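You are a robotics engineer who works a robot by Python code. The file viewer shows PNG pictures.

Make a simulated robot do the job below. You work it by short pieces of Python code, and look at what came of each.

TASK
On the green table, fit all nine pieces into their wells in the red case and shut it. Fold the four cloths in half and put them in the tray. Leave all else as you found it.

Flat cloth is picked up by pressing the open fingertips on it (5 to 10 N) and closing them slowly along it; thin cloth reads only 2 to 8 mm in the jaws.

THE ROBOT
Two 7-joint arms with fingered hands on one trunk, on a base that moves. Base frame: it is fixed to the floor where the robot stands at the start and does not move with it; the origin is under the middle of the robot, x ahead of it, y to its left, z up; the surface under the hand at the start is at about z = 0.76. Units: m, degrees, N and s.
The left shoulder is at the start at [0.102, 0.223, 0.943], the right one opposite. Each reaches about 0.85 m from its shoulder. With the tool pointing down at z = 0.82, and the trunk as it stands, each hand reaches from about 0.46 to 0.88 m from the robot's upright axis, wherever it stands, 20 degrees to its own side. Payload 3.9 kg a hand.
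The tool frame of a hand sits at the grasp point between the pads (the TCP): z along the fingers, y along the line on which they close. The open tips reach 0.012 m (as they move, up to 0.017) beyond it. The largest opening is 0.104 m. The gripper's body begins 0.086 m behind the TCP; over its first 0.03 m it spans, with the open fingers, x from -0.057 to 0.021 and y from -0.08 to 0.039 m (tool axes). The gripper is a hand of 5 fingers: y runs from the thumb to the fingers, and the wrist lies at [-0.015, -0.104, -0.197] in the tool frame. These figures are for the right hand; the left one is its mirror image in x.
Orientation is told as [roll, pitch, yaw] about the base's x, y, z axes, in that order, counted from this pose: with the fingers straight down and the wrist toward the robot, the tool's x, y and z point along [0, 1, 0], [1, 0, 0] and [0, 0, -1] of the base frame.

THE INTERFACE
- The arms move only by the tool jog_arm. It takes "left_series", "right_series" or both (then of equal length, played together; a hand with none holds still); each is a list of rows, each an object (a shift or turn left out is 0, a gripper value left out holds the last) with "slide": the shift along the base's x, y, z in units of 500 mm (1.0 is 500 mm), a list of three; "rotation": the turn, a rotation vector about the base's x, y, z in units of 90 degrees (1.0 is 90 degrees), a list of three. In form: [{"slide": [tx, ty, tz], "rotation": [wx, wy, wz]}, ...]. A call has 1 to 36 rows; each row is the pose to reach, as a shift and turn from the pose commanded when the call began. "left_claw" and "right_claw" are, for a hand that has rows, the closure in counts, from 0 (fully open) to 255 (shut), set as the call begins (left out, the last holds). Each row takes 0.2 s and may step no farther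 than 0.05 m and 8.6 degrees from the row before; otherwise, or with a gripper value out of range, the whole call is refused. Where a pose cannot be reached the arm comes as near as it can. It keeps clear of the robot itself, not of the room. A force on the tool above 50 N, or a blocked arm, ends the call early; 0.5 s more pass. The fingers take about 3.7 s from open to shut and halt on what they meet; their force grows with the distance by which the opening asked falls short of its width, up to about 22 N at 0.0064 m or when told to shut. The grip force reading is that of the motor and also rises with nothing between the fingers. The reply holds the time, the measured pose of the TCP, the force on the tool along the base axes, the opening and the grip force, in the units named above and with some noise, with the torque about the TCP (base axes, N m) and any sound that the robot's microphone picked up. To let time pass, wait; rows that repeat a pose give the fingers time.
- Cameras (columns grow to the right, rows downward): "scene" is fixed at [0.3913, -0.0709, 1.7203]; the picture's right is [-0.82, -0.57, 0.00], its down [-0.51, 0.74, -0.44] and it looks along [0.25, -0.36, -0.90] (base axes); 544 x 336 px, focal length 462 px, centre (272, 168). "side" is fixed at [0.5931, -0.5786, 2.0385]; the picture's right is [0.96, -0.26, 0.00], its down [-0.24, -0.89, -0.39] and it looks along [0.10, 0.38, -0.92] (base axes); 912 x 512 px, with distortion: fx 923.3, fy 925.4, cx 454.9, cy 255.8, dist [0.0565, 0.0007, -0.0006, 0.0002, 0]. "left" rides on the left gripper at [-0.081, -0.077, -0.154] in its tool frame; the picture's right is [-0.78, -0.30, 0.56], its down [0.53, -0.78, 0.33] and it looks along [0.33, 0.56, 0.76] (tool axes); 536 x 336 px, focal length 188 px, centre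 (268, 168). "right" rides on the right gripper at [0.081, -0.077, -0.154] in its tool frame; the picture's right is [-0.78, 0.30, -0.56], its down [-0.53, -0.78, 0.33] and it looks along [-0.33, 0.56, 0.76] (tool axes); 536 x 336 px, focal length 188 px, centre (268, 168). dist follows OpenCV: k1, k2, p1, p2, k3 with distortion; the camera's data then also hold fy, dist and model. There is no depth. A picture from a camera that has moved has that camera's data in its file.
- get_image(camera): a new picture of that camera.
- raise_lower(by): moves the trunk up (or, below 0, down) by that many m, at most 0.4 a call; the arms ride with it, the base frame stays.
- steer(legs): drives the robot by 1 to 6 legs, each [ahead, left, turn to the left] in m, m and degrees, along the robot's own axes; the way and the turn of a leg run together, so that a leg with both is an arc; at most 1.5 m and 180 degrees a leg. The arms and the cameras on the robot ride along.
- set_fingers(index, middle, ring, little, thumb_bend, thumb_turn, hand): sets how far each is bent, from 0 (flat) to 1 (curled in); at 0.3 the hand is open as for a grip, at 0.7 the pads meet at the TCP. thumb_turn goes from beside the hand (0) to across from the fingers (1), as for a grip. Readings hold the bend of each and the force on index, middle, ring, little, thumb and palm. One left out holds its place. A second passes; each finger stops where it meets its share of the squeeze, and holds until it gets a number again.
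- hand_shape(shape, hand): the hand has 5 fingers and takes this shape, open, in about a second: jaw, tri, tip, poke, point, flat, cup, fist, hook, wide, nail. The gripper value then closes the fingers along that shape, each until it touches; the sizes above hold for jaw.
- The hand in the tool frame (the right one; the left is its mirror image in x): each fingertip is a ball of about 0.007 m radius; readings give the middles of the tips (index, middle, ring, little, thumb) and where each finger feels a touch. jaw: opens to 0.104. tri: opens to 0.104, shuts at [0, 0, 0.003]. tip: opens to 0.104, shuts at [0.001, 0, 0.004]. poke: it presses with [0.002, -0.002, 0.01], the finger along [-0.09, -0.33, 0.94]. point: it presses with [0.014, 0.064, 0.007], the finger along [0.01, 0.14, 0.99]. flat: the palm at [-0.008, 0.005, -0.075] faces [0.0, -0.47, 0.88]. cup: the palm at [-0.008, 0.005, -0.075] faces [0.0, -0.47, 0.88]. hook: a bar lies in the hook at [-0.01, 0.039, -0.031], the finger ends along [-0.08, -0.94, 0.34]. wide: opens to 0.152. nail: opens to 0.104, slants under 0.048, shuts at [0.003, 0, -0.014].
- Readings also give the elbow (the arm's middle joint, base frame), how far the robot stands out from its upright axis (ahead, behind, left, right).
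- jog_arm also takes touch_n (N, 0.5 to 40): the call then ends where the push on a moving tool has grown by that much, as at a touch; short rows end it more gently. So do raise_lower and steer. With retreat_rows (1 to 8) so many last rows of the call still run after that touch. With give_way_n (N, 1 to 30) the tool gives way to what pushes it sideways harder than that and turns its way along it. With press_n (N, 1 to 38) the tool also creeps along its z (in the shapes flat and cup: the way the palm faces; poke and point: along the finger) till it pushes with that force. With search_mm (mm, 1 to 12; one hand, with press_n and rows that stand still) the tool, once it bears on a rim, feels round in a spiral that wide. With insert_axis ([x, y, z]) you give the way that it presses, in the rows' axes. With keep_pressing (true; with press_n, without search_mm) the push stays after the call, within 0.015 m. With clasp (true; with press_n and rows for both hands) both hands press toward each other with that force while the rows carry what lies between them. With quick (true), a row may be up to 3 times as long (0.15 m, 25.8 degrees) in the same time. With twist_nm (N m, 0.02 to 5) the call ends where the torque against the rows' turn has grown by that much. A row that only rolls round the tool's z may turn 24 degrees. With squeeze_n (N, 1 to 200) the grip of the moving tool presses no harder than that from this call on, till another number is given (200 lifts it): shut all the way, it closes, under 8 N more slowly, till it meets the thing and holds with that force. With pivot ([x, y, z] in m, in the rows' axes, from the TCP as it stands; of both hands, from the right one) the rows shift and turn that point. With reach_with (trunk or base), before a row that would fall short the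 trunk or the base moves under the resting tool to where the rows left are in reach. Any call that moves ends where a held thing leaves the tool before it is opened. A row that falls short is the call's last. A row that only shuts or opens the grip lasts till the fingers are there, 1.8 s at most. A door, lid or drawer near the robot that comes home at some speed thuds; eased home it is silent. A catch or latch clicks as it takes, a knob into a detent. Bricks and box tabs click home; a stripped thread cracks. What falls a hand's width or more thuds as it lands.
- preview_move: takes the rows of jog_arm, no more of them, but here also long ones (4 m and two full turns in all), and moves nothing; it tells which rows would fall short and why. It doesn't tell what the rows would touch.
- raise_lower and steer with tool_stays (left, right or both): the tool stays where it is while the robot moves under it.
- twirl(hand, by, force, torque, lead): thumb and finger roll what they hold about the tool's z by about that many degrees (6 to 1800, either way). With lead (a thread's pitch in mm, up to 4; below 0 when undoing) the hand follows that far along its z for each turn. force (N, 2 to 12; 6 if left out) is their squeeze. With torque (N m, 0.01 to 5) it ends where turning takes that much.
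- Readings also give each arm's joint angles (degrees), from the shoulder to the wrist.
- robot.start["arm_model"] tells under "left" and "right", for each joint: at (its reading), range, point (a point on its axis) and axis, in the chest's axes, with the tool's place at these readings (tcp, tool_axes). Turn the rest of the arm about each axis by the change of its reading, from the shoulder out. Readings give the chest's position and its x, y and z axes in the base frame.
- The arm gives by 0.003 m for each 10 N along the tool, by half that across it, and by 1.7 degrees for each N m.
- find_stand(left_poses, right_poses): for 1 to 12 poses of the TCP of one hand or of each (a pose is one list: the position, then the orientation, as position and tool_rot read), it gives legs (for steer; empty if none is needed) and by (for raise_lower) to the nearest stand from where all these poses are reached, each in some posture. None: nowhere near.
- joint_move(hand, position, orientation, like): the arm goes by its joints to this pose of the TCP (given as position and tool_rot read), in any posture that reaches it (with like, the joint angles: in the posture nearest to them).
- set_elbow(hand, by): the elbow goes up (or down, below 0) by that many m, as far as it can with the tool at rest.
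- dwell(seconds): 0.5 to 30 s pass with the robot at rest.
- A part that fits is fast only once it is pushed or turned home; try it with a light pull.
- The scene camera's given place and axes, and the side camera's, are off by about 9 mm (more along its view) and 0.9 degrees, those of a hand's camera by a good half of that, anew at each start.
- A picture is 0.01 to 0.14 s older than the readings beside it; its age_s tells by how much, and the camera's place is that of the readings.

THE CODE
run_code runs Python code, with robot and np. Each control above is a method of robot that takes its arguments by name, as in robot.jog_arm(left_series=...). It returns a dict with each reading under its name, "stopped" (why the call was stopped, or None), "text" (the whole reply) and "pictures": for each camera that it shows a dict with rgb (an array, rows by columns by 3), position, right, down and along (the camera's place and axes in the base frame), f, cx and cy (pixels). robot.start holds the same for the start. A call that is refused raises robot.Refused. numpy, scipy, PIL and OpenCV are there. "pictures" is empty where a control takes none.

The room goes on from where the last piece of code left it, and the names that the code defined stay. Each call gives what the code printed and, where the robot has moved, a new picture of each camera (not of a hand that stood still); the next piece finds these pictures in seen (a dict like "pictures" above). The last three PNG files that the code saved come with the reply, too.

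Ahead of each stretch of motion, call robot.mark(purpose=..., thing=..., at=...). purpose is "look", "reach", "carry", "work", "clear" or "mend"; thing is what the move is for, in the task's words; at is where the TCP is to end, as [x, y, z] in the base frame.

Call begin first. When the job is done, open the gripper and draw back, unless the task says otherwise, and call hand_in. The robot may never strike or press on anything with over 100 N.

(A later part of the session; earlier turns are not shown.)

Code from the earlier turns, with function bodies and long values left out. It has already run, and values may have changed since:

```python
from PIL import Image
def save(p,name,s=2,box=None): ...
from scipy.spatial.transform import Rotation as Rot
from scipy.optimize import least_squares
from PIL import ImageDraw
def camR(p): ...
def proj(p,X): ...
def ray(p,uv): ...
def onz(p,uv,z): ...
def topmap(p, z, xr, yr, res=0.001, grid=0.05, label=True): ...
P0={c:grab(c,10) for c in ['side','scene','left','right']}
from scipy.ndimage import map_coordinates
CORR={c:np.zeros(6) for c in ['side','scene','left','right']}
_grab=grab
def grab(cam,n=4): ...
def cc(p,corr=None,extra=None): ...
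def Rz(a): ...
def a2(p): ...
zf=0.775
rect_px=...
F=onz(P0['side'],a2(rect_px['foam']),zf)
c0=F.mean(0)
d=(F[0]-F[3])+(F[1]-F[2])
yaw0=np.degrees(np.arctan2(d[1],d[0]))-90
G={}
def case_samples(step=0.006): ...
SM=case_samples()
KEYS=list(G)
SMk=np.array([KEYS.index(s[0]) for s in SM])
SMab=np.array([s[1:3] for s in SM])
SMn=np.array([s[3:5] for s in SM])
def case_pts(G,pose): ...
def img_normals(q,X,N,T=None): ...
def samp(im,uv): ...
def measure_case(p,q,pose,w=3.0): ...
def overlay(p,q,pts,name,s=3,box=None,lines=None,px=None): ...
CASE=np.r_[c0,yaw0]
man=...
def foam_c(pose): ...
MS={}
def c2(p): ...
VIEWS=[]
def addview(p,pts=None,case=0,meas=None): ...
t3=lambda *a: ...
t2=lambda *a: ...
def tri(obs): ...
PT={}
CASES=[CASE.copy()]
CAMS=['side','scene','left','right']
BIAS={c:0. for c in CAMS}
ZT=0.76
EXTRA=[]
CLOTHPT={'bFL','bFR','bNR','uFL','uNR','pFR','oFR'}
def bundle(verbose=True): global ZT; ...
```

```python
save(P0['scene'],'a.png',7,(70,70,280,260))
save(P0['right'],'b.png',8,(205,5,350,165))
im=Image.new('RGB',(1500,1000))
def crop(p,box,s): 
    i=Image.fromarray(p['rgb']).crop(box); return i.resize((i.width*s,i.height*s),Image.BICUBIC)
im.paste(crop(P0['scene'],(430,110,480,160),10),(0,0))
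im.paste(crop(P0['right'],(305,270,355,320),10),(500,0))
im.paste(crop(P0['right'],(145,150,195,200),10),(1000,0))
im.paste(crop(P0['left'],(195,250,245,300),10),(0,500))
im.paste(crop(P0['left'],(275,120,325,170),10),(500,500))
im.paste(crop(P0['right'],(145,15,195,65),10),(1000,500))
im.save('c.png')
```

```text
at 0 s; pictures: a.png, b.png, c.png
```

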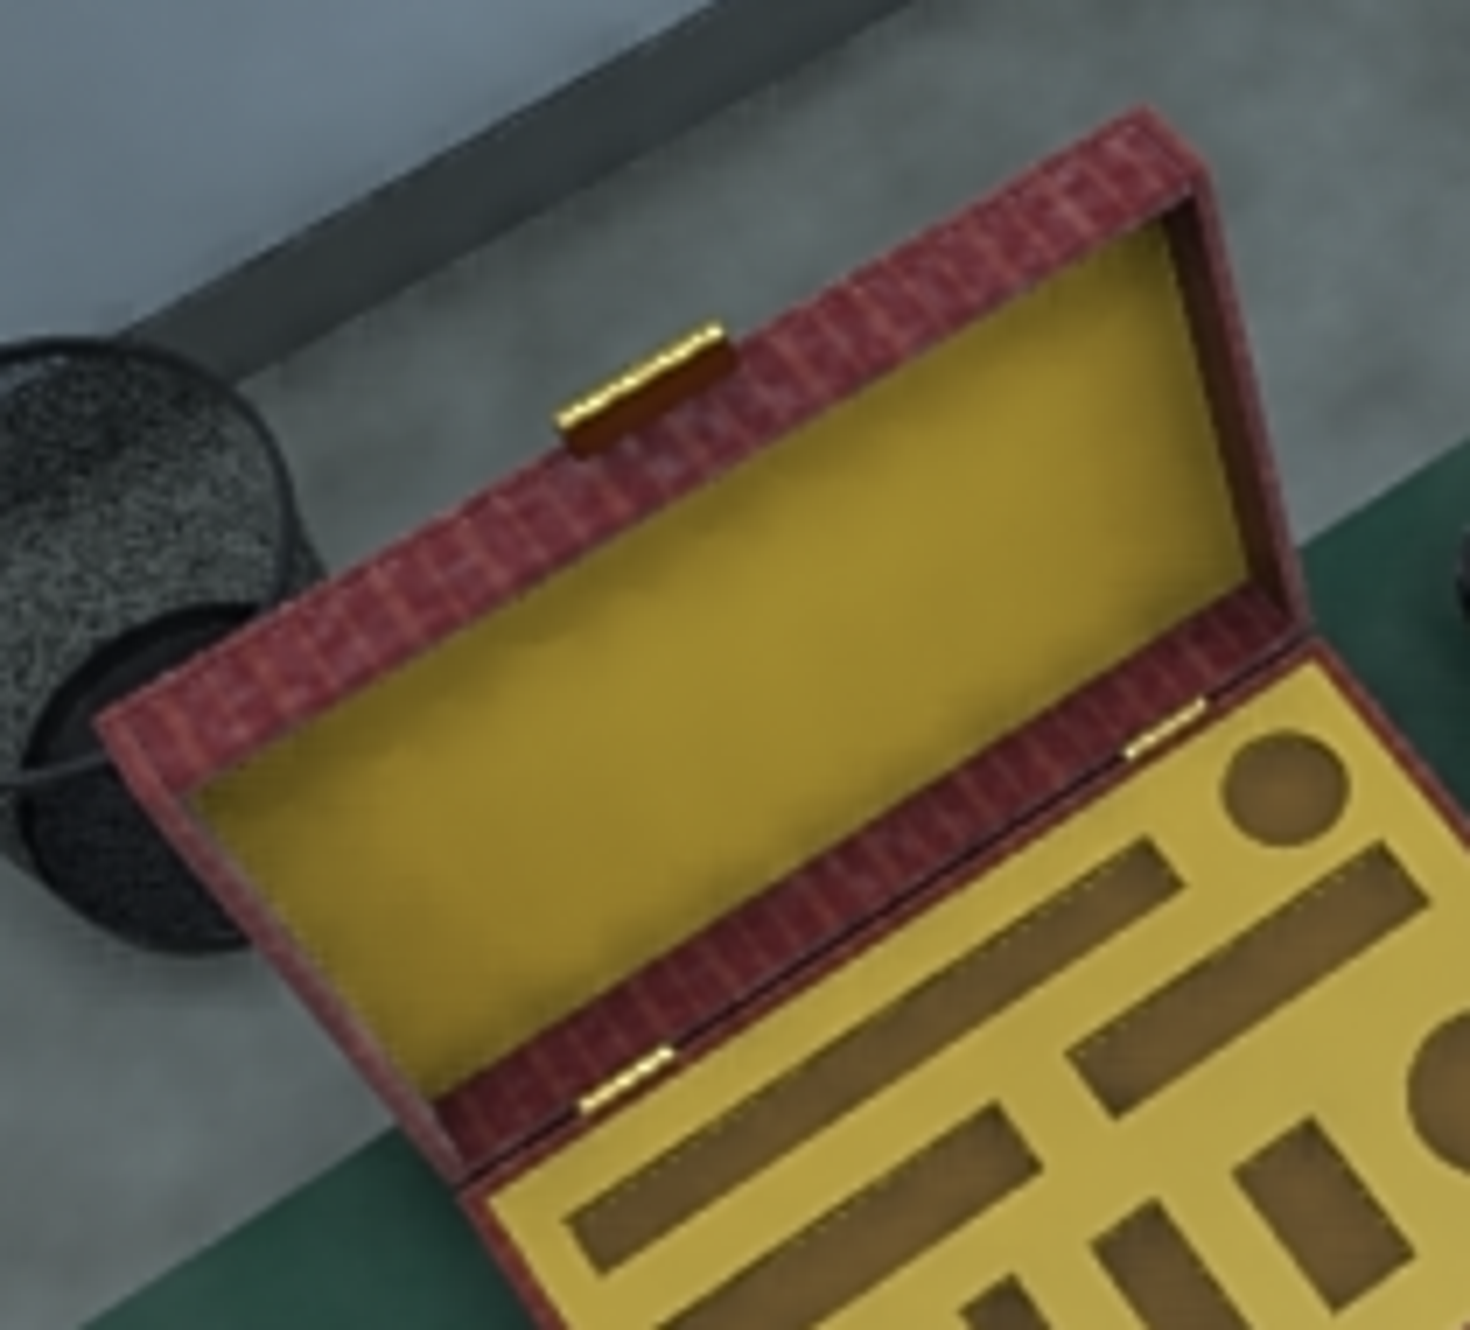

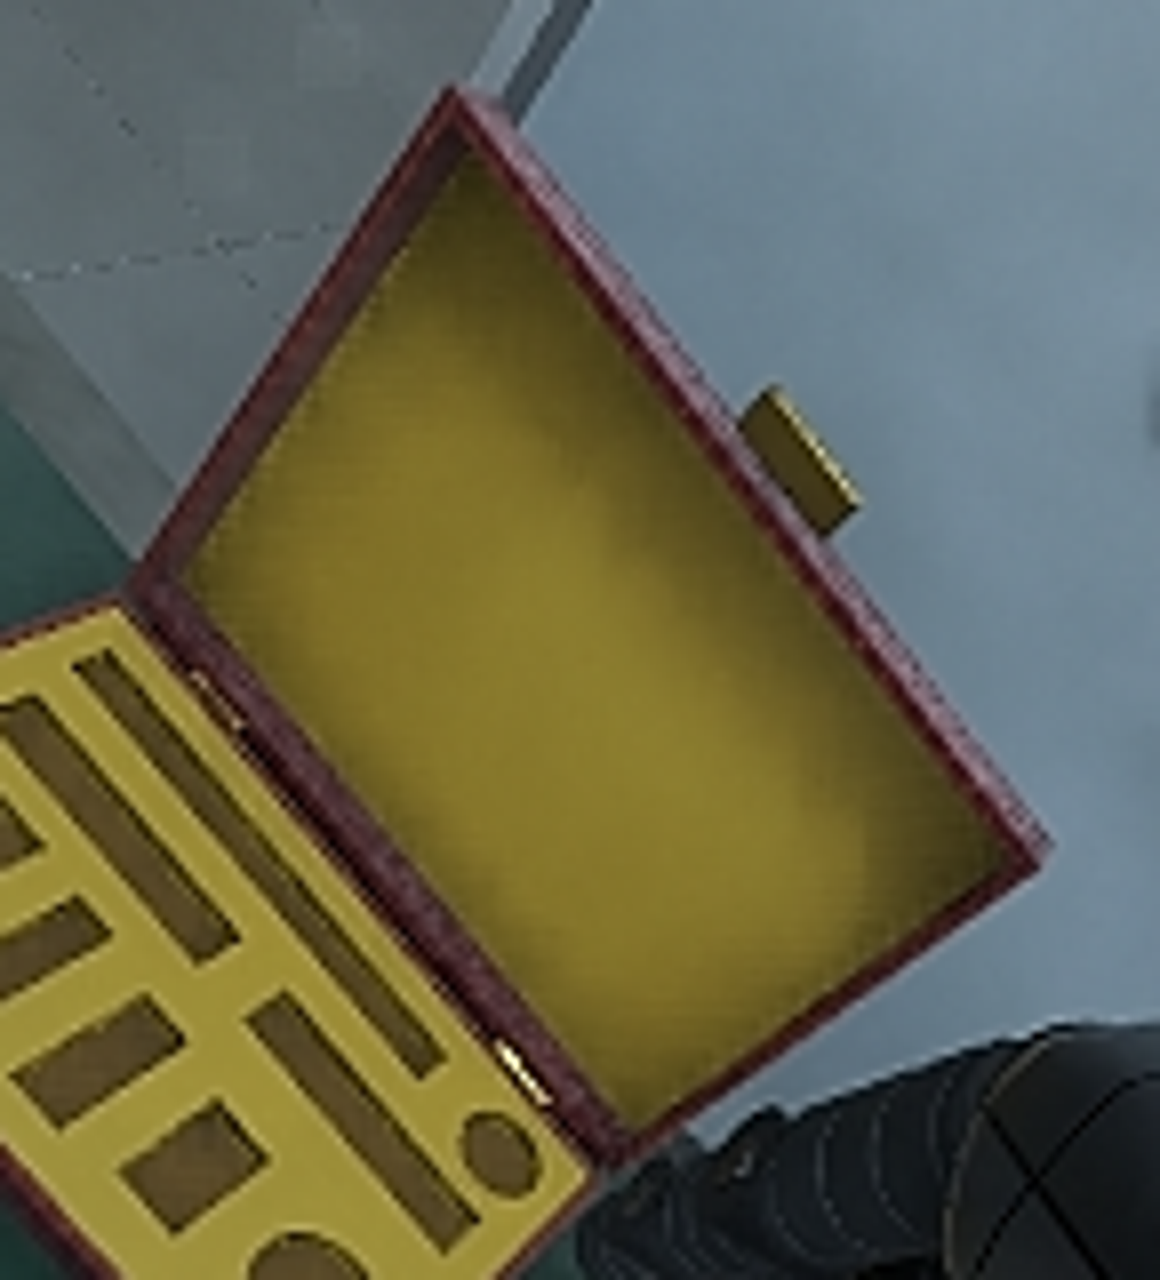

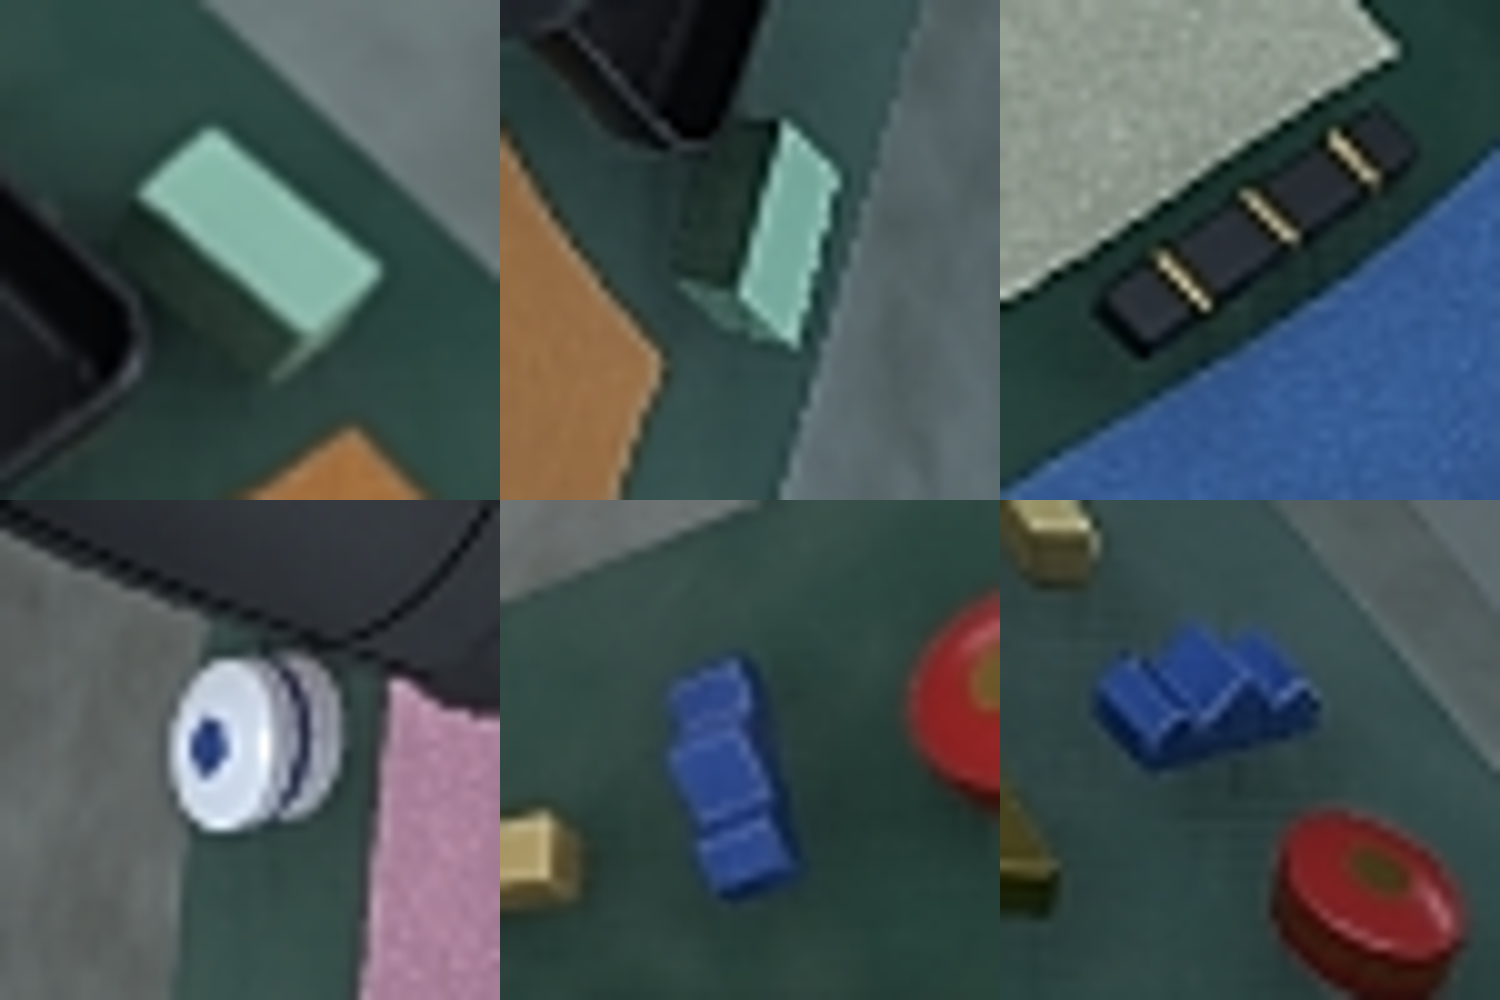

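```python
sa=lambda *p: np.array(p)/7+[70,70]; rb=lambda *p: np.array(p)/8+[205,5]
v=VIEWS[1]['pts']; del v['lidL']; v['lidLb']=sa(90,719); v['lidR']=sa(1211,166); v['lidRb']=sa(1147,102); v['tabL']=sa(554,417); v['tabR']=sa(719,321)
v=VIEWS[3]['pts']; v['lidL']=rb(450,82); v['lidR']=rb(1038,870); v['lidRb']=rb(1057,845);v['tabL']=rb(774,387); v['tabR']=rb(858,503)
v=VIEWS[0]['pts']; v['lidLb']=a2((1270,65)); v['lidRb']=a2((1248,1369));v['tabL']=a2((1243,555)); v['tabR']=a2((1241,757))
for k in ['lidL','lidR']: PT.pop(k)
bundle()
for k in G: print(k,np.round(G[k],4))
def tocase(X): return (np.asarray(X)-CASES[-1][:3])@Rz(CASES[-1][3])
def fromcase(L): return np.asarray(L)@Rz(CASES[-1][3]).T+CASES[-1][:3]
for k in PT: print(k,np.round(PT[k],4),np.round(tocase(PT[k]),4))
```

```text
('side', {'edge': 0.13, 'bFL': [0.1, 0.4], 'bFR': [-0.1, 0.2], 'bNR': [0.2, -0.1], 'uFL': [-0.2, -0.1], 'pFR': [-0.1, -0.2], 'paste': [0.2, 0.2], 'drop': [0.1, 0.1], 'lidL': [0.0, 0.1], 'lidR': [-0.1, 0.1], 'lidLb': [-0.0, 0.0], 'lidRb': [-0.2, 0.1], 'tabL': [0.2, -0.1], 'tabR': [0.1, -0.2]}, None)
('scene', {'edge': 0.08, 'bFR': [-0.1, 0.1], 'uFL': [-0.2, -0.1], 'uNR': [0.2, -0.2], 'oFR': [-0.1, 0.0], 'paste': [0.1, 0.3], 'lidR': [-0.3, 0.1], 'lidLb': [-0.0, -0.0], 'lidRb': [-0.4, -0.3], 'tabL': [0.4, 0.1], 'tabR': [0.2, 0.2]}, None)
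('left', {'edge': 0.12, 'bFL': [-0.3, -0.0], 'pFR': [0.0, 0.0], 'paste': [0.1, 0.4], 'drop': [-0.1, 0.2]}, array([ 0. , -0. , -0.1, -0.2, -0.1, -0.3]))
('right', {'edge': 0.08, 'bFL': [-0.3, 0.1], 'bFR': [0.1, -0.2], 'bNR': [-0.0, 0.3], 'uFL': [0.3, 0.1], 'uNR': [-0.2, -0.1], 'pFR': [0.2, 0.1], 'oFR': [0.0, 0.1], 'paste': [0.4, -0.6], 'lidL': [-0.1, -0.1], 'lidR': [0.1, -0.0], 'lidRb': [-0.3, -0.0], 'tabL': [-0.2, -0.3], 'tabR': [0.2, 0.2]}, array([-0.1,  0. ,  0.1,  0.2, -0. ,  0.3]))
side [-1.2  3.  -6.6 -8.2 -2.3  5. ] [3.6 2.9 4.5 1.7 2.5 3.2] 0.07
scene [-6.5 -5.1  2.6  1.1  5.1  7. ] [2.6 2.9 2.8 2.6 2.5 3. ] -0.02
left [ 0.5 -1.1 -1.8 -6.8 -3.2 -9.9] [2.1 2.1 2.1 2.7 2.4 2.9] 0.06
right [-5.3  0.9  1.9  5.4 -0.2  9.6] [2.  2.1 1.9 2.5 2.2 2.7] -0.01
ZT 0.7656 0.0031 case [  0.6417  -0.2625   0.7834 -19.3675] [0.0023 0.0022 0.003  0.0033]
foam [-0.      0.      0.2047  0.3039]
stone [-0.0497  0.1072  0.0863  0.0585]
ink [-0.0496  0.0477  0.0802  0.0199]
rest [-0.0497  0.003   0.0684  0.0249]
seal [-0.0497 -0.0467  0.0545  0.0309]
pw1 [0.0247 0.0723 0.0276 0.1199]
pw2 [ 0.0247 -0.0725  0.0276  0.1202]
brush [0.0724 0.0317 0.0226 0.2112]
paste [-0.0497 -0.1113  0.0544]
drop [ 0.0704 -0.1182  0.0406]
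bFL [0.5974 0.0298 0.768 ] [-0.1387  0.261  -0.0154]
bFR [ 0.5031 -0.1996  0.7676] [-0.1516  0.0134 -0.0157]
bNR [ 0.2721 -0.1015  0.7678] [-0.402   0.0293 -0.0156]
drop [0.6121 0.3718 0.7915] [-0.2382  0.5886  0.0081]
oFR [ 0.3086 -0.7441  0.7676] [-0.1545 -0.5649 -0.0157]
pFR [0.6095 0.0769 0.7675] [-0.1429  0.3094 -0.0158]
paste [ 0.7783 -0.0285  0.7921] [0.0513 0.266  0.0088]
uFL [ 0.4977 -0.2333  0.7674] [-0.1455 -0.0203 -0.0159]
uNR [ 0.1801 -0.3814  0.7676] [-0.3961 -0.2653 -0.0157]
lidL [ 0.8359 -0.1627  0.9991] [0.1501 0.1585 0.2158]
lidLb [ 0.8666 -0.1727  0.9914] [0.1824 0.1592 0.2081]
lidR [ 0.7304 -0.4613  0.9981] [ 0.1496 -0.1582  0.2148]
lidRb [ 0.7601 -0.4718  0.9934] [ 0.1811 -0.1583  0.21  ]
tabL [ 0.8153 -0.2979  1.0125] [0.1756 0.0241 0.2292]
tabR [ 0.7996 -0.3435  1.012 ] [ 0.1759 -0.0241  0.2286]
at 0 s; pictures: none, as the robot has not moved
```

```python
def vq(v): return cc(v['p'],None,v['ex'])
def prism_edges(prof,w):
    # profile in (x,z), counter-clockwise seen from -y; extruded along y
    E=[];n=len(prof);P=np.array(prof,float)
    def nrm(i):
        d=P[(i+1)%n]-P[i]; v=np.array([d[1],0,-d[0]]); return v/np.linalg.norm(v)
    for i in range(n):
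        a,b=P[i],P[(i+1)%n]
        for s in(-1,1): E.append((np.array([a[0],s*w/2,a[1]]),np.array([b[0],s*w/2,b[1]]),nrm(i),np.array([0,s,0.])))
        E.append((np.array([a[0],-w/2,a[1]]),np.array([a[0],w/2,a[1]]),nrm(i),nrm(i-1)))
    return E
def model_edges(kind,d):
    if kind=='box':
        L,W,H=d[:3]; return prism_edges([(-L/2,0),(L/2,0),(L/2,H),(-L/2,H)],W)
    if kind=='rest':
        L,W,H,h1,h0,x1,x0=d; return prism_edges([(-L/2,0),(L/2,0),(L/2,h0),(x1,h1),(x0,h0),(0,H),(-x0,h0),(-x1,h1),(-L/2,h0)],W)
    if kind=='cyl':
        D,H=d[:2];E=[];n=28
        for i in range(n):
            a,b,m=2*np.pi*i/n,2*np.pi*(i+1)/n,2*np.pi*(i+.5)/n; r=D/2/np.cos(np.pi/n)
            for z,s in((0,-1),(H,1)): E.append((np.array([r*np.cos(a),r*np.sin(a),z]),np.array([r*np.cos(b),r*np.sin(b),z]),np.array([np.cos(m),np.sin(m),0]),np.array([0,0,s*1.])))
        return E
def poseR(x): return Rot.from_euler('xyz',[x[4],x[5],x[3]],degrees=True).as_matrix()   # x: pos(3), yaw, roll, pitch
def obj_lines(kind,d,x,q=None):
    R=poseR(x);L=[]
    for a,b,n1,n2 in model_edges(kind,d):
        A,B=R@a+x[:3],R@b+x[:3]
        if q is not None:
            e=q['position']-(A+B)/2
            if e@(R@n1)<=0 and e@(R@n2)<=0: continue
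        L.append([A,B])
    return L
def obj_meas(kind,d,x,p,q,w=2.0,thr=10,mask=None):
    R=poseR(x);out=[];H,W=p['rgb'].shape[:2]
    for ei,(a,b,n1,n2) in enumerate(model_edges(kind,d)):
        A,B=R@a+x[:3],R@b+x[:3]; e=q['position']-(A+B)/2; 
        if -e@q['along']<0.03: continue
        e/=np.linalg.norm(e); f1,f2=e@(R@n1),e@(R@n2)
        if max(f1,f2)<0.03: continue
        if min(f1,f2)>0 and min(f1,f2)<0.06: continue
        ua,ub=proj(q,A),proj(q,B); l=np.linalg.norm(ub-ua)
        if kind=='cyl': tt=[0.5]
        else:
            if l<4: continue
            tt=np.linspace(1.8/l,1-1.8/l,max(1,min(25,int(l/2.5))))
        n=np.array([-(ub-ua)[1],(ub-ua)[0]])/l
        for t in tt:
            u=proj(q,A+(B-A)*t)
            if not(4<u[0]<W-4 and 4<u[1]<H-4): continue
            if mask is not None and mask[int(u[1]),int(u[0])]: continue
            ts=np.arange(-w-1.5,w+1.51,0.25); pr=samp(p['rgb'],u+ts[:,None]*n)
            dg=np.linalg.norm(pr[4:]-pr[:-4],axis=1); tm=ts[2:-2]
            sc=dg*np.exp(-0.5*(tm/(w*0.9))**2); j=4+np.argmax(sc[4:-4])
            while 4<j<len(dg)-5 and max(dg[j-1],dg[j+1])>dg[j]: j+=1 if dg[j+1]>dg[j-1] else -1
            if j<=4 or j>=len(dg)-5 or dg[j]<thr: continue
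            ww=np.clip(dg[j-4:j+5]-0.5*dg[j],0,None); s=(ww*tm[j-4:j+5]).sum()/ww.sum()
            out.append((ei,t,*(u+s*n),*n,min(1,dg[j]/30)))
    return np.array(out).reshape(-1,7)
def obj_res(kind,d,x,q,m,E=None):
    if not len(m): return np.zeros(0)
    E=E or model_edges(kind,d); A=np.array([e[0] for e in E]);B=np.array([e[1] for e in E]); i=m[:,0].astype(int)
    X=(A[i]+(B[i]-A[i])*m[:,1:2])@poseR(x).T+x[:3]
    return ((proj(q,X)-m[:,2:4])*m[:,4:6]).sum(1)*m[:,6]
def fit_obj(o,views,sx=(.01,.01,1e-5,10,1e-3,1e-3),sd=0.002,ws=(3,2,1.5,1.2),x0=None):
    kind=o['kind'];x0=np.array(o['x'] if x0 is None else x0,float);d0=np.array(o['d'],float);x=x0.copy();d=d0.copy()
    sx=np.array(sx,float); sd=np.ones(len(d))*sd
    for w in ws:
        M=[obj_meas(kind,d,x,v['p'],vq(v),w,mask=v.get('mask')) for v in views]
        def f(z):
            xx=x0+z[:6]*sx; dd=d0+z[6:]*sd; E=model_edges(kind,dd)
            r=np.concatenate([obj_res(kind,dd,xx,vq(v),m,E) for v,m in zip(views,M)])/0.35
            return np.r_[np.sign(r)*np.sqrt(np.log1p(r*r)),z]
        r=least_squares(f,np.r_[(x-x0)/sx,(d-d0)/sd]); x=x0+r.x[:6]*sx; d=d0+r.x[6:]*sd
    return dict(o,x=x,d=d),M
def show_obj(o,views,M=None,size=400,pad=0.012,extra=None):
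    ims=[]
    for i,v in enumerate(views):
        q=vq(v); U=proj(q,np.array(obj_lines(o['kind'],o['d'],o['x'])).reshape(-1,3)); c=(U.max(0)+U.min(0))/2
        h=int((U.max(0)-U.min(0)).max()/2+pad*q['f']/np.linalg.norm(q['position']-o['x'][:3]))+1
        c=np.round(c); 
        ims.append(overlay(v['p'],q,None,None,size/(2*h),(c[0]-h,c[1]-h,c[0]+h,c[1]+h),obj_lines(o['kind'],o['d'],o['x'],q)+(extra or []),None if M is None else M[i][:,2:4]))
    return ims
def sheet(ims,name,cols=4):
    w=max(i.width for i in ims);h=max(i.height for i in ims)
    S_=Image.new('RGB',(w*min(cols,len(ims)),h*((len(ims)+cols-1)//cols)))
    for k,i in enumerate(ims): S_.paste(i,(k%cols*w,k//cols*h))
    S_.save(name)
def init_box(v,px,h):
    X=onz(vq(v),px,ZT+h); c=X.mean(0); e1=(X[1]-X[0]+X[2]-X[3])/2; e2=(X[3]-X[0]+X[2]-X[1])/2
    if np.linalg.norm(e1)<np.linalg.norm(e2): e1,e2=e2,e1
    return dict(kind='box',x=np.array([c[0],c[1],ZT,(np.degrees(np.arctan2(e1[1],e1[0]))+90)%180-90,0,0]),d=np.array([np.linalg.norm(e1),np.linalg.norm(e2),h]))
Vs,Vc,Vl,Vr=VIEWS
O={}
O['stone']=init_box(Vs,c2([(675,198),(872,330),(765,443),(568,308)]),0.018)
O['brush']=init_box(Vs,c2([(1117,127),(1175,134),(1048,680),(990,668)]),0.018)
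O['pwA']=init_box(Vs,c2([(781,620),(853,634),(738,955),(662,938)]),0.015)
O['pwB']=init_box(Vs,c2([(372,1198),(768,1203),(767,1277),(370,1272)]),0.015)
O['ink']=init_box(Vs,np.array([(512,758),(622,761),(622,783),(511,780)])/2,0.013)
O['seal']=init_box(Vc,np.array([(213,125),(385,268),(310,338),(135,194)])/10+[430,110],0.026)
O['rest']=init_box(Vs,c2([(934,805),(1148,799),(1150,854),(936,862)]),0.012); O['rest']['kind']='rest'; O['rest']['d']=np.r_[O['rest']['d'][:2],0.026,0.02,0.012,0.023,0.014]
O['paste']=dict(kind='cyl',x=np.r_[PT['paste'][:2],ZT,0,0,0],d=np.array([0.051,0.02]))
O['drop']=dict(kind='cyl',x=np.r_[PT['drop'][:2],ZT,0,0,0],d=np.array([0.037,0.022]))
use=dict(stone=[Vs,Vl],brush=[Vs,Vr],pwA=[Vs,Vl,Vr],pwB=[Vs,Vl,Vr],ink=[Vs,Vr,Vc],seal=[Vc,Vr],rest=[Vs,Vl,Vr,Vc],paste=[Vs,Vl,Vr,Vc],drop=[Vs,Vl])
ims=[]
for k in O:
    O[k],M=fit_obj(O[k],use[k]); ims+=show_obj(O[k],use[k],M)
    print(k,np.round(O[k]['x'][:4],4),np.round(O[k]['d'],4),np.round(tocase(O[k]['x'][:3]),3))
sheet(ims[:12],'a.png'); sheet(ims[12:],'b.png')
```

```text
stone [  0.7621   0.2428   0.7656 -53.4244] [0.0825 0.0547 0.0175] [-0.054  0.517 -0.018]
brush [ 0.8666  0.1837  0.7656 62.384 ] [0.2062 0.0192 0.0171] [ 0.064  0.496 -0.018]
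pwA [ 0.7315  0.0781  0.7656 56.8965] [0.1161 0.0239 0.0151] [-0.028  0.351 -0.018]
pwB [  0.6381  -0.0524   0.7656 -16.507 ] [0.1159 0.0228 0.0157] [-0.073  0.197 -0.018]
ink [  0.442   -0.1987   0.7656 -18.2944] [0.0747 0.014  0.0157] [-0.21  -0.006 -0.018]
seal [  0.3506  -0.7609   0.7656 -14.8037] [0.0509 0.0276 0.0284] [-0.109 -0.567 -0.018]
rest [  0.8124   0.0416   0.7656 -13.5644] [0.0652 0.0211 0.027  0.0204 0.0102 0.0237 0.0143] [ 0.06   0.343 -0.018]
paste [ 0.7786 -0.028   0.7656  0.0025] [0.0508 0.0208] [ 0.051  0.267 -0.018]
drop [ 0.6118  0.37    0.7656 -0.0042] [0.0375 0.0232] [-0.238  0.587 -0.018]
at 0 s; pictures: a.png, b.png
```

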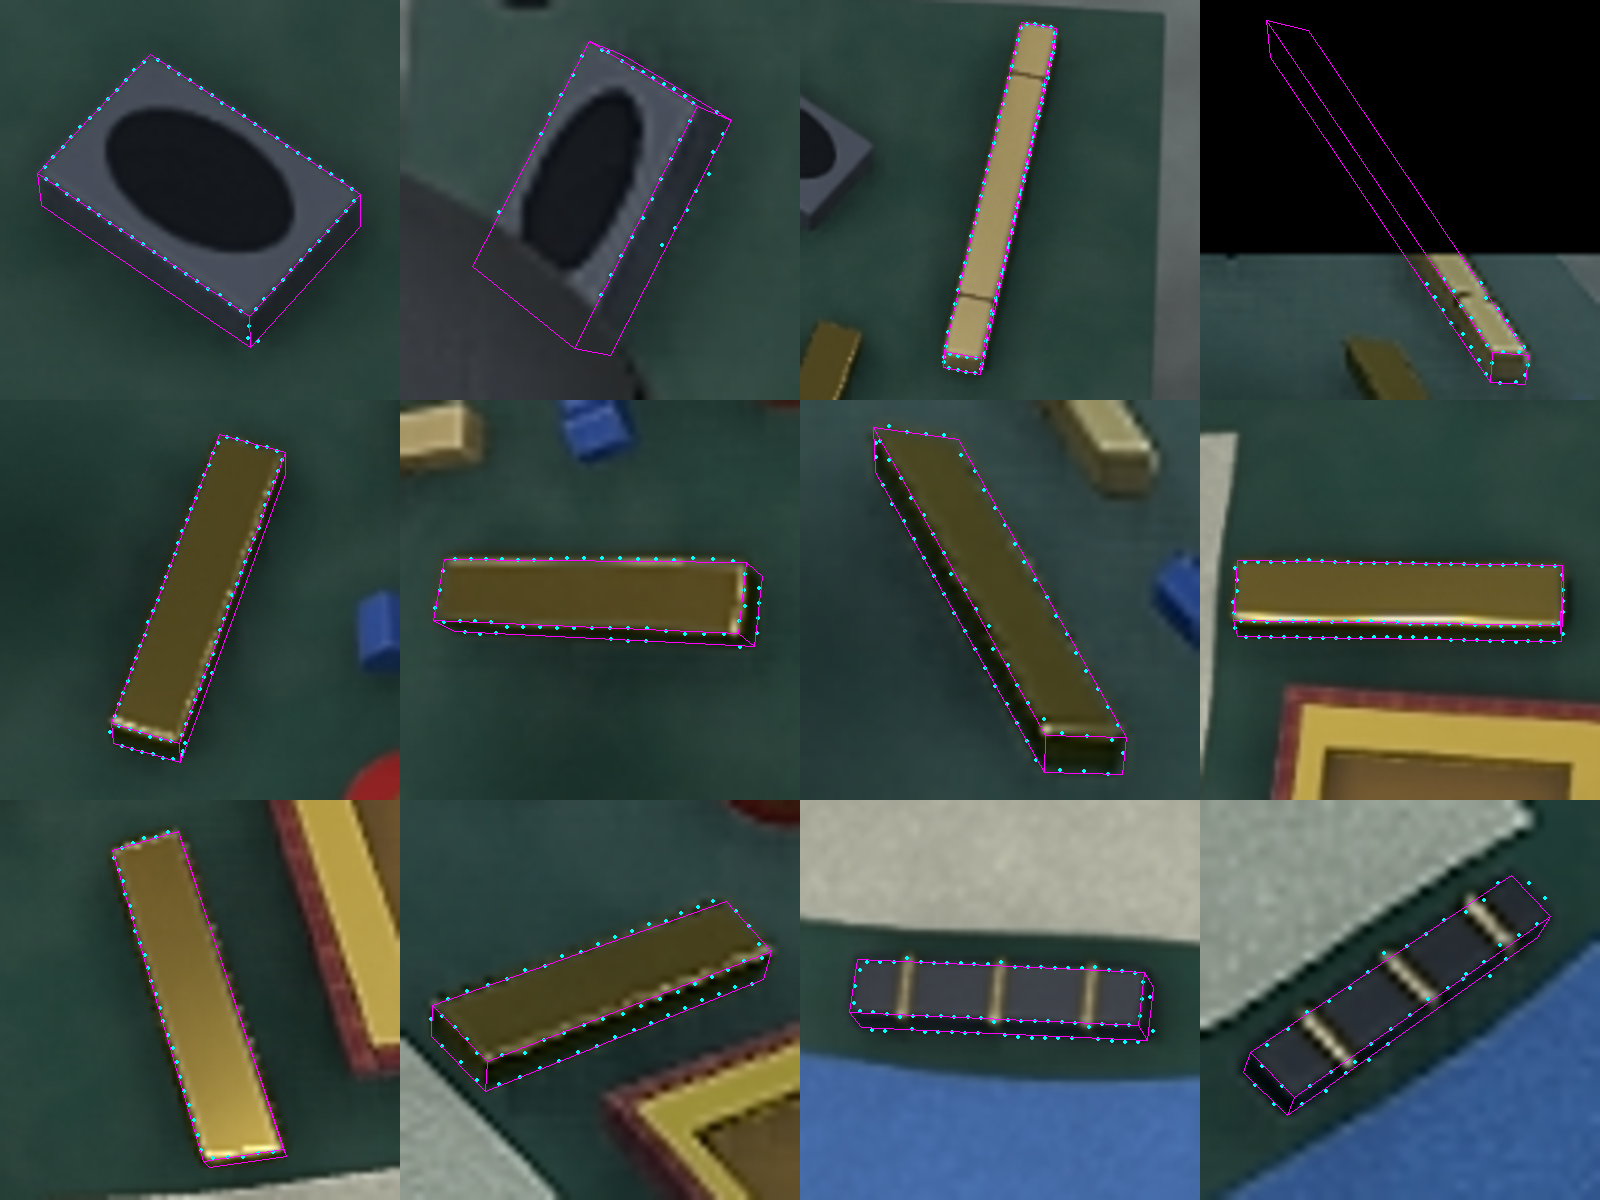

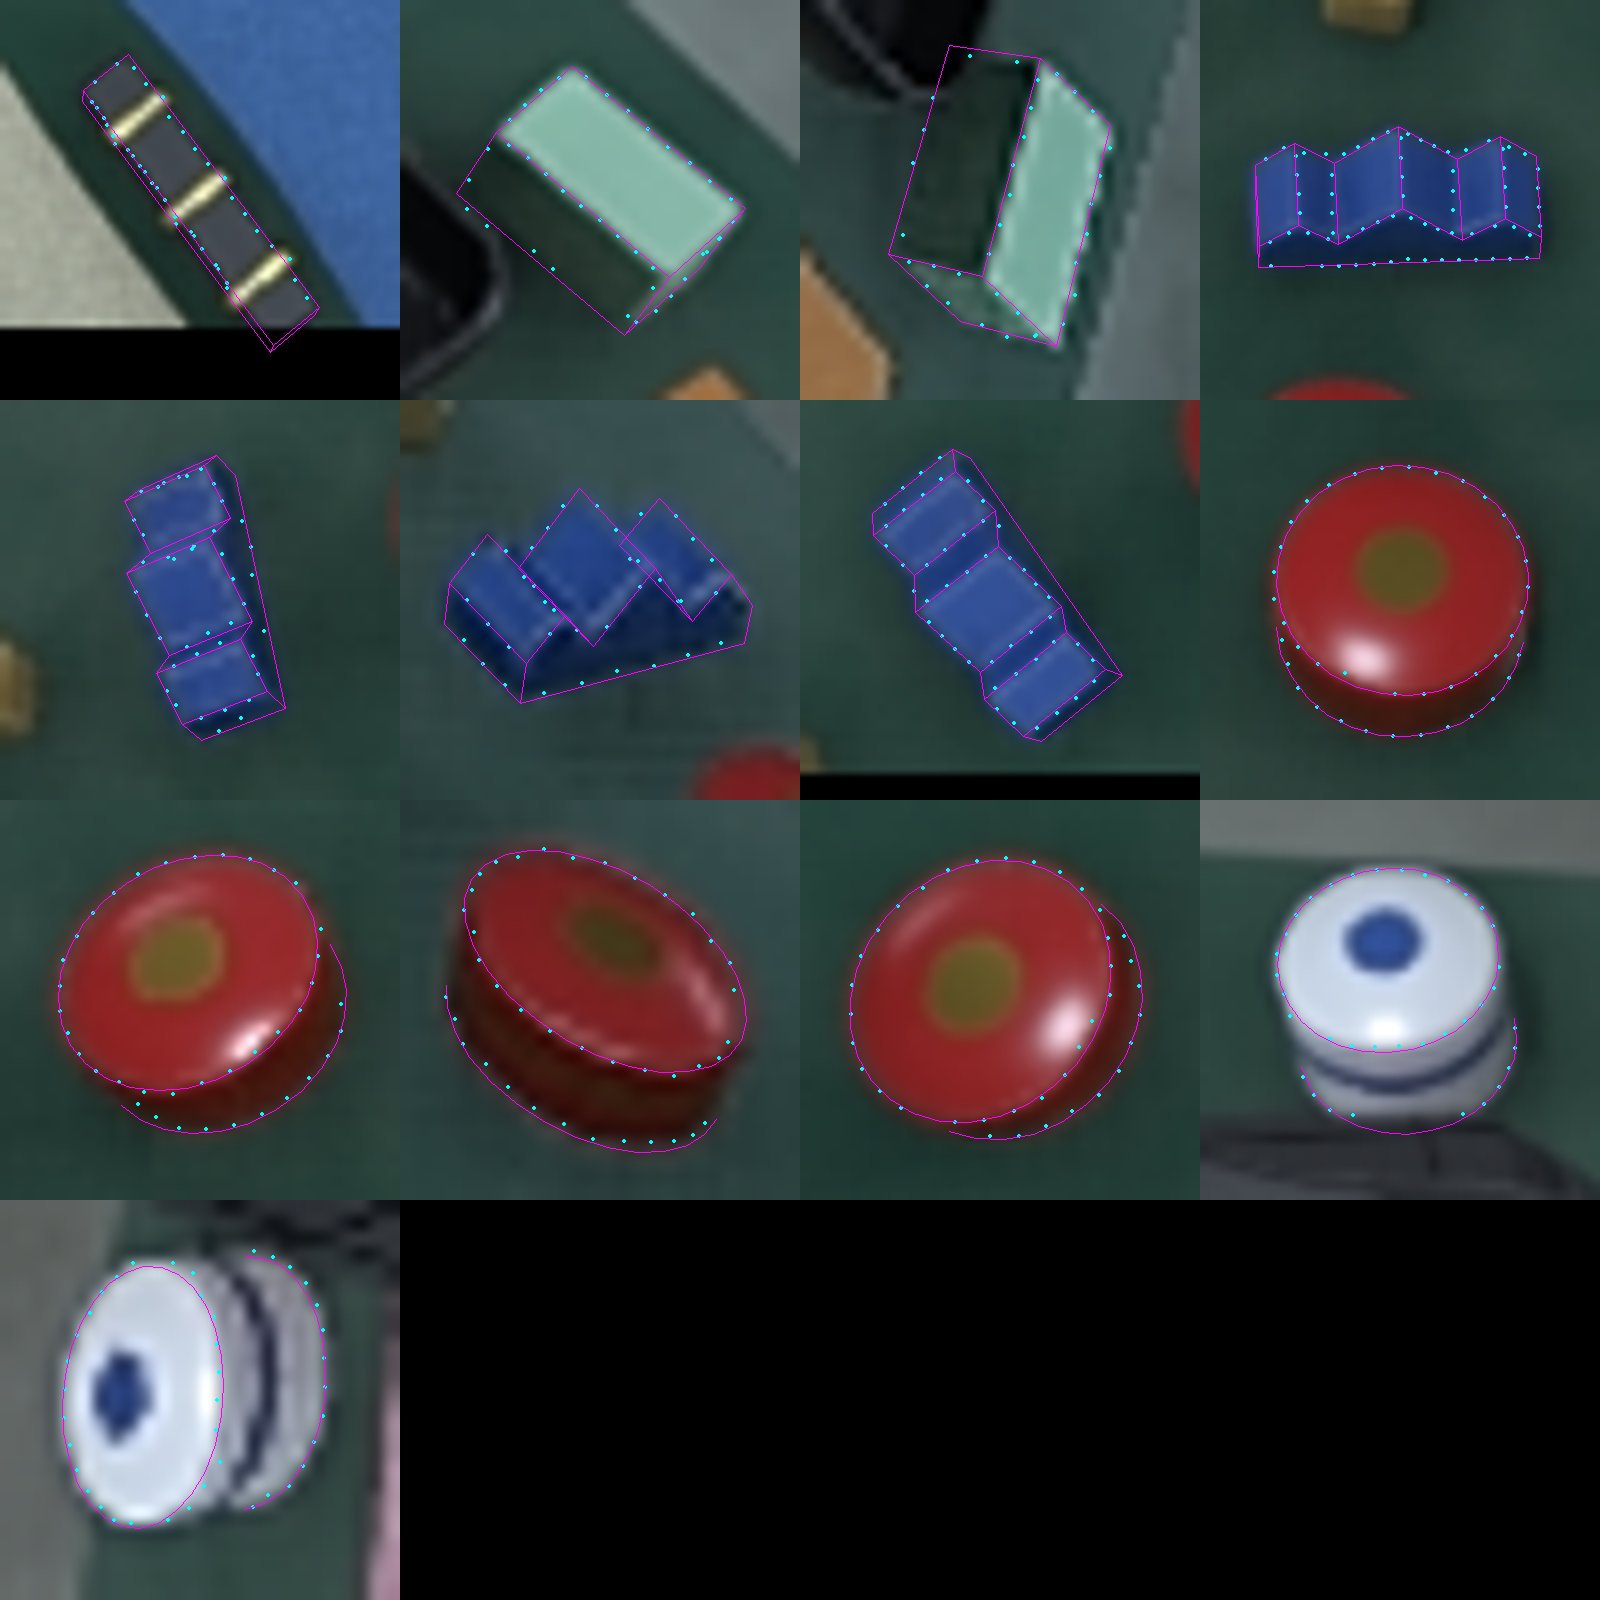

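```python
R0=np.array([[0,1,0],[1,0,0],[0,0,-1.]]).T
def toolR(rpy): return Rot.from_euler('xyz',rpy,degrees=True).as_matrix()@R0
def torpy(R): return Rot.from_matrix(R@R0.T).as_euler('xyz',degrees=True)
AM=robot.start['arm_model']
def fk(h,q,chest):
    m=AM[h];R=np.eye(3);t=np.zeros(3);pts=[];axs=[]
    for i in range(7):
        a=np.array(m['axis'][i]);a=a/np.linalg.norm(a);p=np.array(m['point'][i])
        pts.append(R@p+t);axs.append(R@a)
        Ri=Rot.from_rotvec(a*np.radians(q[i]-m['at'][i])).as_matrix()
        t=R@(p-Ri@p)+t;R=R@Ri
    cp,cR=chest
    return cR@(R@np.array(m['tcp'])+t)+cp, cR@R@np.array(m['tool_axes']).T, np.array(pts)@cR.T+cp, np.array(axs)@cR.T
def ik(h,pos,R,chest,q0,it=80,center=0.15):
    q=np.array(q0,float);rg=np.array(AM[h]['range']);mid=rg.mean(1);hw=(rg[:,1]-rg[:,0])/2
    for k in range(it):
        p,Rt,pts,axs=fk(h,q,chest)
        e=np.r_[pos-p,0.2*Rot.from_matrix(R@Rt.T).as_rotvec()]
        J=np.r_[np.cross(axs,p-pts).T,0.2*axs.T]
        Ji=J.T@np.linalg.inv(J@J.T+1e-4*np.eye(6))
        s=(q-mid)/hw; dq=Ji@e+(np.eye(7)-Ji@J)@(-center*s**3*(k<it-10))
        dq*=min(1,0.25/(abs(dq).max()+1e-9)); q=np.clip(q+np.degrees(dq),rg[:,0]+1,rg[:,1]-1)
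    return q,np.linalg.norm(e),np.minimum(q-rg[:,0],rg[:,1]-q).min(),pts
ST=dict(robot.start)
def chest_of(st): return np.array(st['chest position']),np.array(st['chest axes']).T
CH0=chest_of(ST)
def chest_at(x,y,hd,dz=0): return Rz(hd)@(CH0[0]-[-0.0024,0.0012,0])+[x,y,dz],Rz(hd)@CH0[1]
CY=CASES[-1][3]
def well(k): return fromcase([G[k][0],G[k][1],0])
jobs=[('left','brush','brush',-27.6,CY),('left','drop','drop',CY,CY-20),('left','pwA','pw2',-33,CY),('left','pwB','pw1',-106.5,CY),('left','paste','paste',CY-20,CY-40),('left','rest','rest',-103.6,CY-90),('left','stone','stone',-143.4,CY-90),('left','stone','stone',-53.4,CY),('left','ink','ink',-108.3,CY-90),('right','ink','ink',71.7,CY+90),('right','seal','seal',75.2,CY+90),('right','seal','seal',-14.8,CY)]
for stand in [(0,0,0),(0,0,-19.4),(0.04,-0.03,-19.4)]:
    ch=chest_at(*stand); print(stand)
    for h,o,w,y0,y1 in jobs:
        a=ik(h,O[o]['x'][:3]+[0,0,0.018],toolR([0,0,y0]),ch,ST[h+'_joint angles']); b=ik(h,well(w)+[0,0,0.015],toolR([0,0,y1]),ch,a[0])
        print(' ',h,o,np.round(a[0]),round(a[1],3),np.round(b[0]),round(b[1],3))
print(robot.find_stand(left_poses=[list(O['brush']['x'][:2])+[0.78,0,0,-27.6],list(well('drop')[:2])+[0.8,0,0,-40],list(well('pw2')[:2])+[0.8,0,0,CY],list(O['drop']['x'][:2])+[0.78,0,0,CY]]))
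```

```text
(0, 0, 0)
  left brush [107.   9. -65.  17.  79. -59. -24.] 0.043 [111. -22. -70.  17.  52. -64.  33.] 0.226
  left drop [ 87.  67. -54.  94.  80. -69.   4.] 0.0 [112. -22. -70.   6.  61. -55.  17.] 0.255
  left pwA [ 99.  20. -62.  65.  66. -70.   6.] 0.0 [113. -22. -74.  11.  55. -66.  41.] 0.221
  left pwB [102.  -1. -57.  40.  94. -91. -67.] 0.0 [109. -22. -70.  29.  53. -68.  35.] 0.029
  left paste [107.  -9. -51.  18.  63. -64. -18.] 0.0 [111. -22. -78.  32.  77. -61.   7.] 0.154
  left rest [111.  -5. -61.   3.  97. -88. -94.] 0.096 [113. -22. -47.   3.  84. -83. -74.] 0.077
  left stone [ 115.    8.  -71.    3.   91. -114. -141.] 0.094 [114. -22. -41.   3.  79. -89. -82.] 0.006
  left stone [102.  21. -44.  29.  77. -81. -51.] 0.0 [107.  -4. -77.  70.  54. -79.  53.] 0.0
  left ink [100.  -4. -72.  81.  94. -74. -27.] 0.0 [113. -22. -46.   3.  83. -86. -77.] 0.033
  right ink [ -59.  109.   84.  123.  -70.   58. -171.] 0.114 [ -65.  132.  105.   81.  -69.   72. -171.] 0.186
  right seal [ 104.   75.  -17.    4. -104.  114. -171.] 0.476 [ 169.  -22.  -19.    3.  -97.  100. -171.] 0.715
  right seal [ -30.   74.   77.   66.  -95.   76. -171.] 0.13 [ -21.  133.   34.  114. -105.   56.  -95.] 0.0
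(0, 0, -19.4)
  left brush [100.  38. -45.  34.  65. -70. -21.] 0.0 [105.  -1. -66.  45.  45. -76.  43.] 0.0
  left drop [ 81. 105. -62. 103.  98. -52.  -1.] 0.0 [109. -20. -63.  19.  51. -62.  22.] 0.083
  left pwA [ 92.  55. -59.  88.  70. -71.  15.] 0.0 [107. -12. -72.  44.  46. -79.  54.] 0.0
  left pwB [ 94.  36. -57.  74. 101. -87. -51.] 0.0 [105.  14. -72.  70.  50. -82.  53.] 0.0
  left paste [ 97.  34. -58.  66.  66. -71.   6.] 0.0 [104.  -2. -72.  65.  62. -71.  26.] 0.0
  left rest [108.  24. -55.  18.  92. -95. -88.] 0.039 [100.   8. -59.  56.  92. -83. -46.] 0.0
  left stone [ 111.   38.  -66.   18.   89. -114. -137.] 0.051 [ 99.  21. -58.  63.  97. -87. -50.] 0.0
  left stone [ 89.  60. -45.  60.  91. -79. -40.] 0.0 [106.  27. -76.  94.  54. -87.  64.] 0.0
  left ink [ 97.  24. -68. 103.  91. -73. -13.] 0.0 [100.  14. -59.  60.  94. -85. -47.] 0.0
  right ink [ -65.  141.   99.  107.  -73.   63. -171.] 0.126 [ -65.  146.  112.   60.  -66.   76. -171.] 0.318
  right seal [ -61.  128.   61.   17.   -6.  107. -171.] 0.476 [ -65.  146.  115.   57.  -66.   83. -171.] 0.296
  right seal [ -47.  104.   65.   64.  -72.   56. -171.] 0.109 [ -50.  146.   70.   96. -108.   65. -105.] 0.064
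(0.04, -0.03, -19.4)
  left brush [ 94.  51. -49.  54.  72. -71. -13.] 0.0 [105.  10. -72.  67.  49. -82.  54.] 0.0
  left drop [ 88. 113. -71. 106. 102. -51.  -8.] 0.0 [107. -13. -68.  40.  52. -70.  32.] 0.0
  left pwA [ 90.  63. -58.  99.  72. -71.  19.] 0.0 [108.  -2. -78.  65.  50. -85.  65.] 0.0
  left pwB [ 92.  45. -57.  88. 104. -85. -46.] 0.0 [106.  21. -76.  86.  53. -85.  61.] 0.0
  left paste [ 95.  44. -60.  81.  68. -72.  12.] 0.0 [105.   4. -75.  81.  62. -73.  36.] 0.0
  left rest [ 112.   20.  -40.    3.   75. -100.  -97.] 0.009 [ 169.  -22.  -36.    3.   78. -102. -171.] 0.72
  left stone [ 114.   34.  -68.    3.   85. -114. -148.] 0.057 [ 158.  -22.  -70.    3.   76. -111. -153.] 0.557
  left stone [ 83.  70. -44.  71.  97. -77. -38.] 0.0 [107.  33. -79. 107.  57. -89.  71.] 0.0
  left ink [ 97.  29. -69. 115.  90. -71.  -5.] 0.0 [ 97.  23. -61.  78.  97. -82. -38.] 0.0
  right ink [ -65.  140.   96.  117.  -76.   59. -171.] 0.086 [ -65.  146.  107.   75.  -69.   69. -171.] 0.249
  right seal [ -65.  133.   64.    3.   -5.  114. -171.] 0.47 [ -65.  146.   72.    3.  -20.  114. -171.] 0.51
  right seal [  59.   84.  -27.   80.  -88.   66. -171.] 0.08 [ 122.   29.  -96.  105. -116.   79. -101.] 0.0
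{'stopped': None, 'text': 'legs: [[0.15, -0.075, 0.0], [0.0, 0.0, -30.0]]\nby: 0.1', 'legs': [[0.15, -0.075, 0.0], [0.0, 0.0, -30.0]], 'by': 0.1, 'pictures': {}}
at 0 s; pictures: scene, side
```

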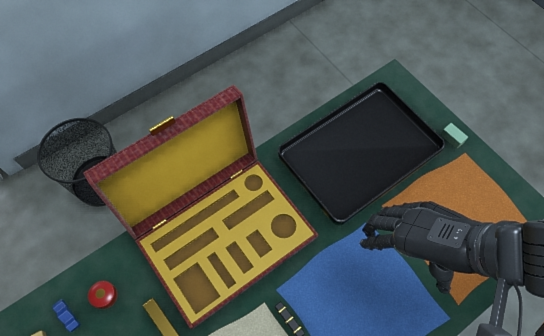

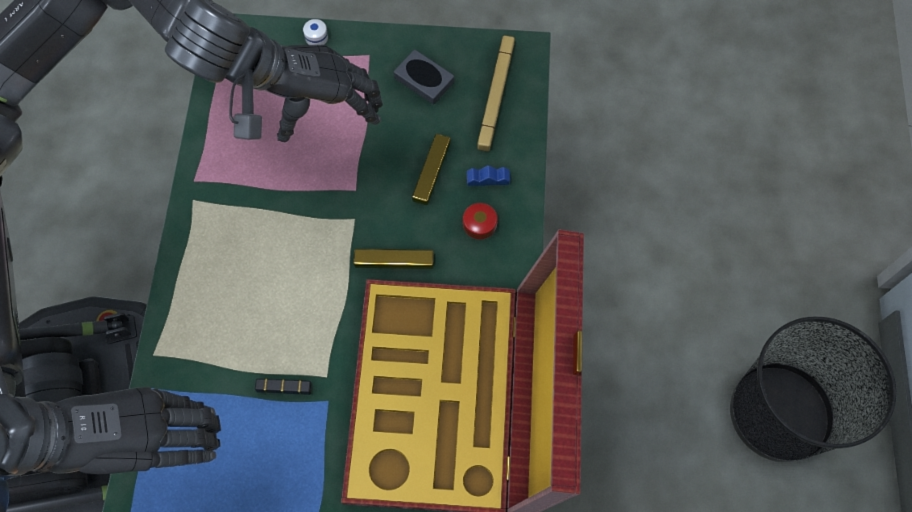

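```python
def gam(p,g=0.55):
    q=dict(p); q['rgb']=(255*(p['rgb']/255.)**g).astype(np.uint8); return q
save(gam(P0['side']),'a.png',3,(0,0,300,512))
save(gam(P0['right']),'b.png',5,(0,150,200,336))
q=vq(Vs)
for px in [(390,150),(260,775),(207,1020),(1100,66),(480,29),(1087,490)]:
    print(px,np.round(tocase(onz(q,np.array(px)/2,ZT)),3))
q=vq(Vc)
for px in [(1185,177),(1630,590),(1485,905),(0,930)]:
    print(px,np.round(tocase(onz(q,np.array(px)/3,ZT)),3))
for z in (0.2,0.3,0.4):
    print(z,[np.round(onz(vq(Vs),np.array(px)/2,z),2) for px in [(190,594),(290,607),(215,630),(45,650),(200,780),(100,700)]])
    print(z,[np.round(onz(vq(Vr),np.array(px)/3,z),2) for px in [(100,685),(315,885),(270,1000),(235,932)]])
print(np.round(tocase([0,0,0]),3))
```

```text
(390, 150) [-0.426  0.5   -0.018]
(260, 775) [-0.426 -0.018 -0.018]
(207, 1020) [-0.426 -0.185 -0.018]
(1100, 66) [ 0.147  0.621 -0.018]
(480, 29) [-0.371  0.623 -0.018]
(1087, 490) [ 0.149  0.238 -0.018]
(1185, 177) [ 0.146 -0.623 -0.018]
(1630, 590) [-0.335 -0.624 -0.018]
(1485, 905) [-0.426 -0.362 -0.018]
(0, 930) [ 0.15   0.447 -0.018]
0.2 [array([0.03, 0.27, 0.2 ]), array([0.13, 0.23, 0.2 ]), array([0.05, 0.23, 0.2 ]), array([-0.12,  0.25,  0.2 ]), array([0.02, 0.07, 0.2 ]), array([-0.07,  0.18,  0.2 ])]
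0.2 [array([0.24, 0.09, 0.2 ]), array([ 0.12, -0.23,  0.2 ]), array([ 0.01, -0.26,  0.2 ]), array([ 0.06, -0.19,  0.2 ])]
0.3 [array([0.06, 0.23, 0.3 ]), array([0.16, 0.19, 0.3 ]), array([0.08, 0.18, 0.3 ]), array([-0.08,  0.21,  0.3 ]), array([0.05, 0.03, 0.3 ]), array([-0.03,  0.14,  0.3 ])]
0.3 [array([0.24, 0.06, 0.3 ]), array([ 0.13, -0.23,  0.3 ]), array([ 0.03, -0.26,  0.3 ]), array([ 0.08, -0.19,  0.3 ])]
0.4 [array([0.09, 0.18, 0.4 ]), array([0.18, 0.14, 0.4 ]), array([0.11, 0.14, 0.4 ]), array([-0.04,  0.16,  0.4 ]), array([ 0.08, -0.  ,  0.4 ]), array([0. , 0.1, 0.4])]
0.4 [array([0.24, 0.03, 0.4 ]), array([ 0.15, -0.23,  0.4 ]), array([ 0.06, -0.25,  0.4 ]), array([ 0.1 , -0.19,  0.4 ])]
[-0.692  0.035 -0.783]
at 0 s; pictures: a.png, b.png
```

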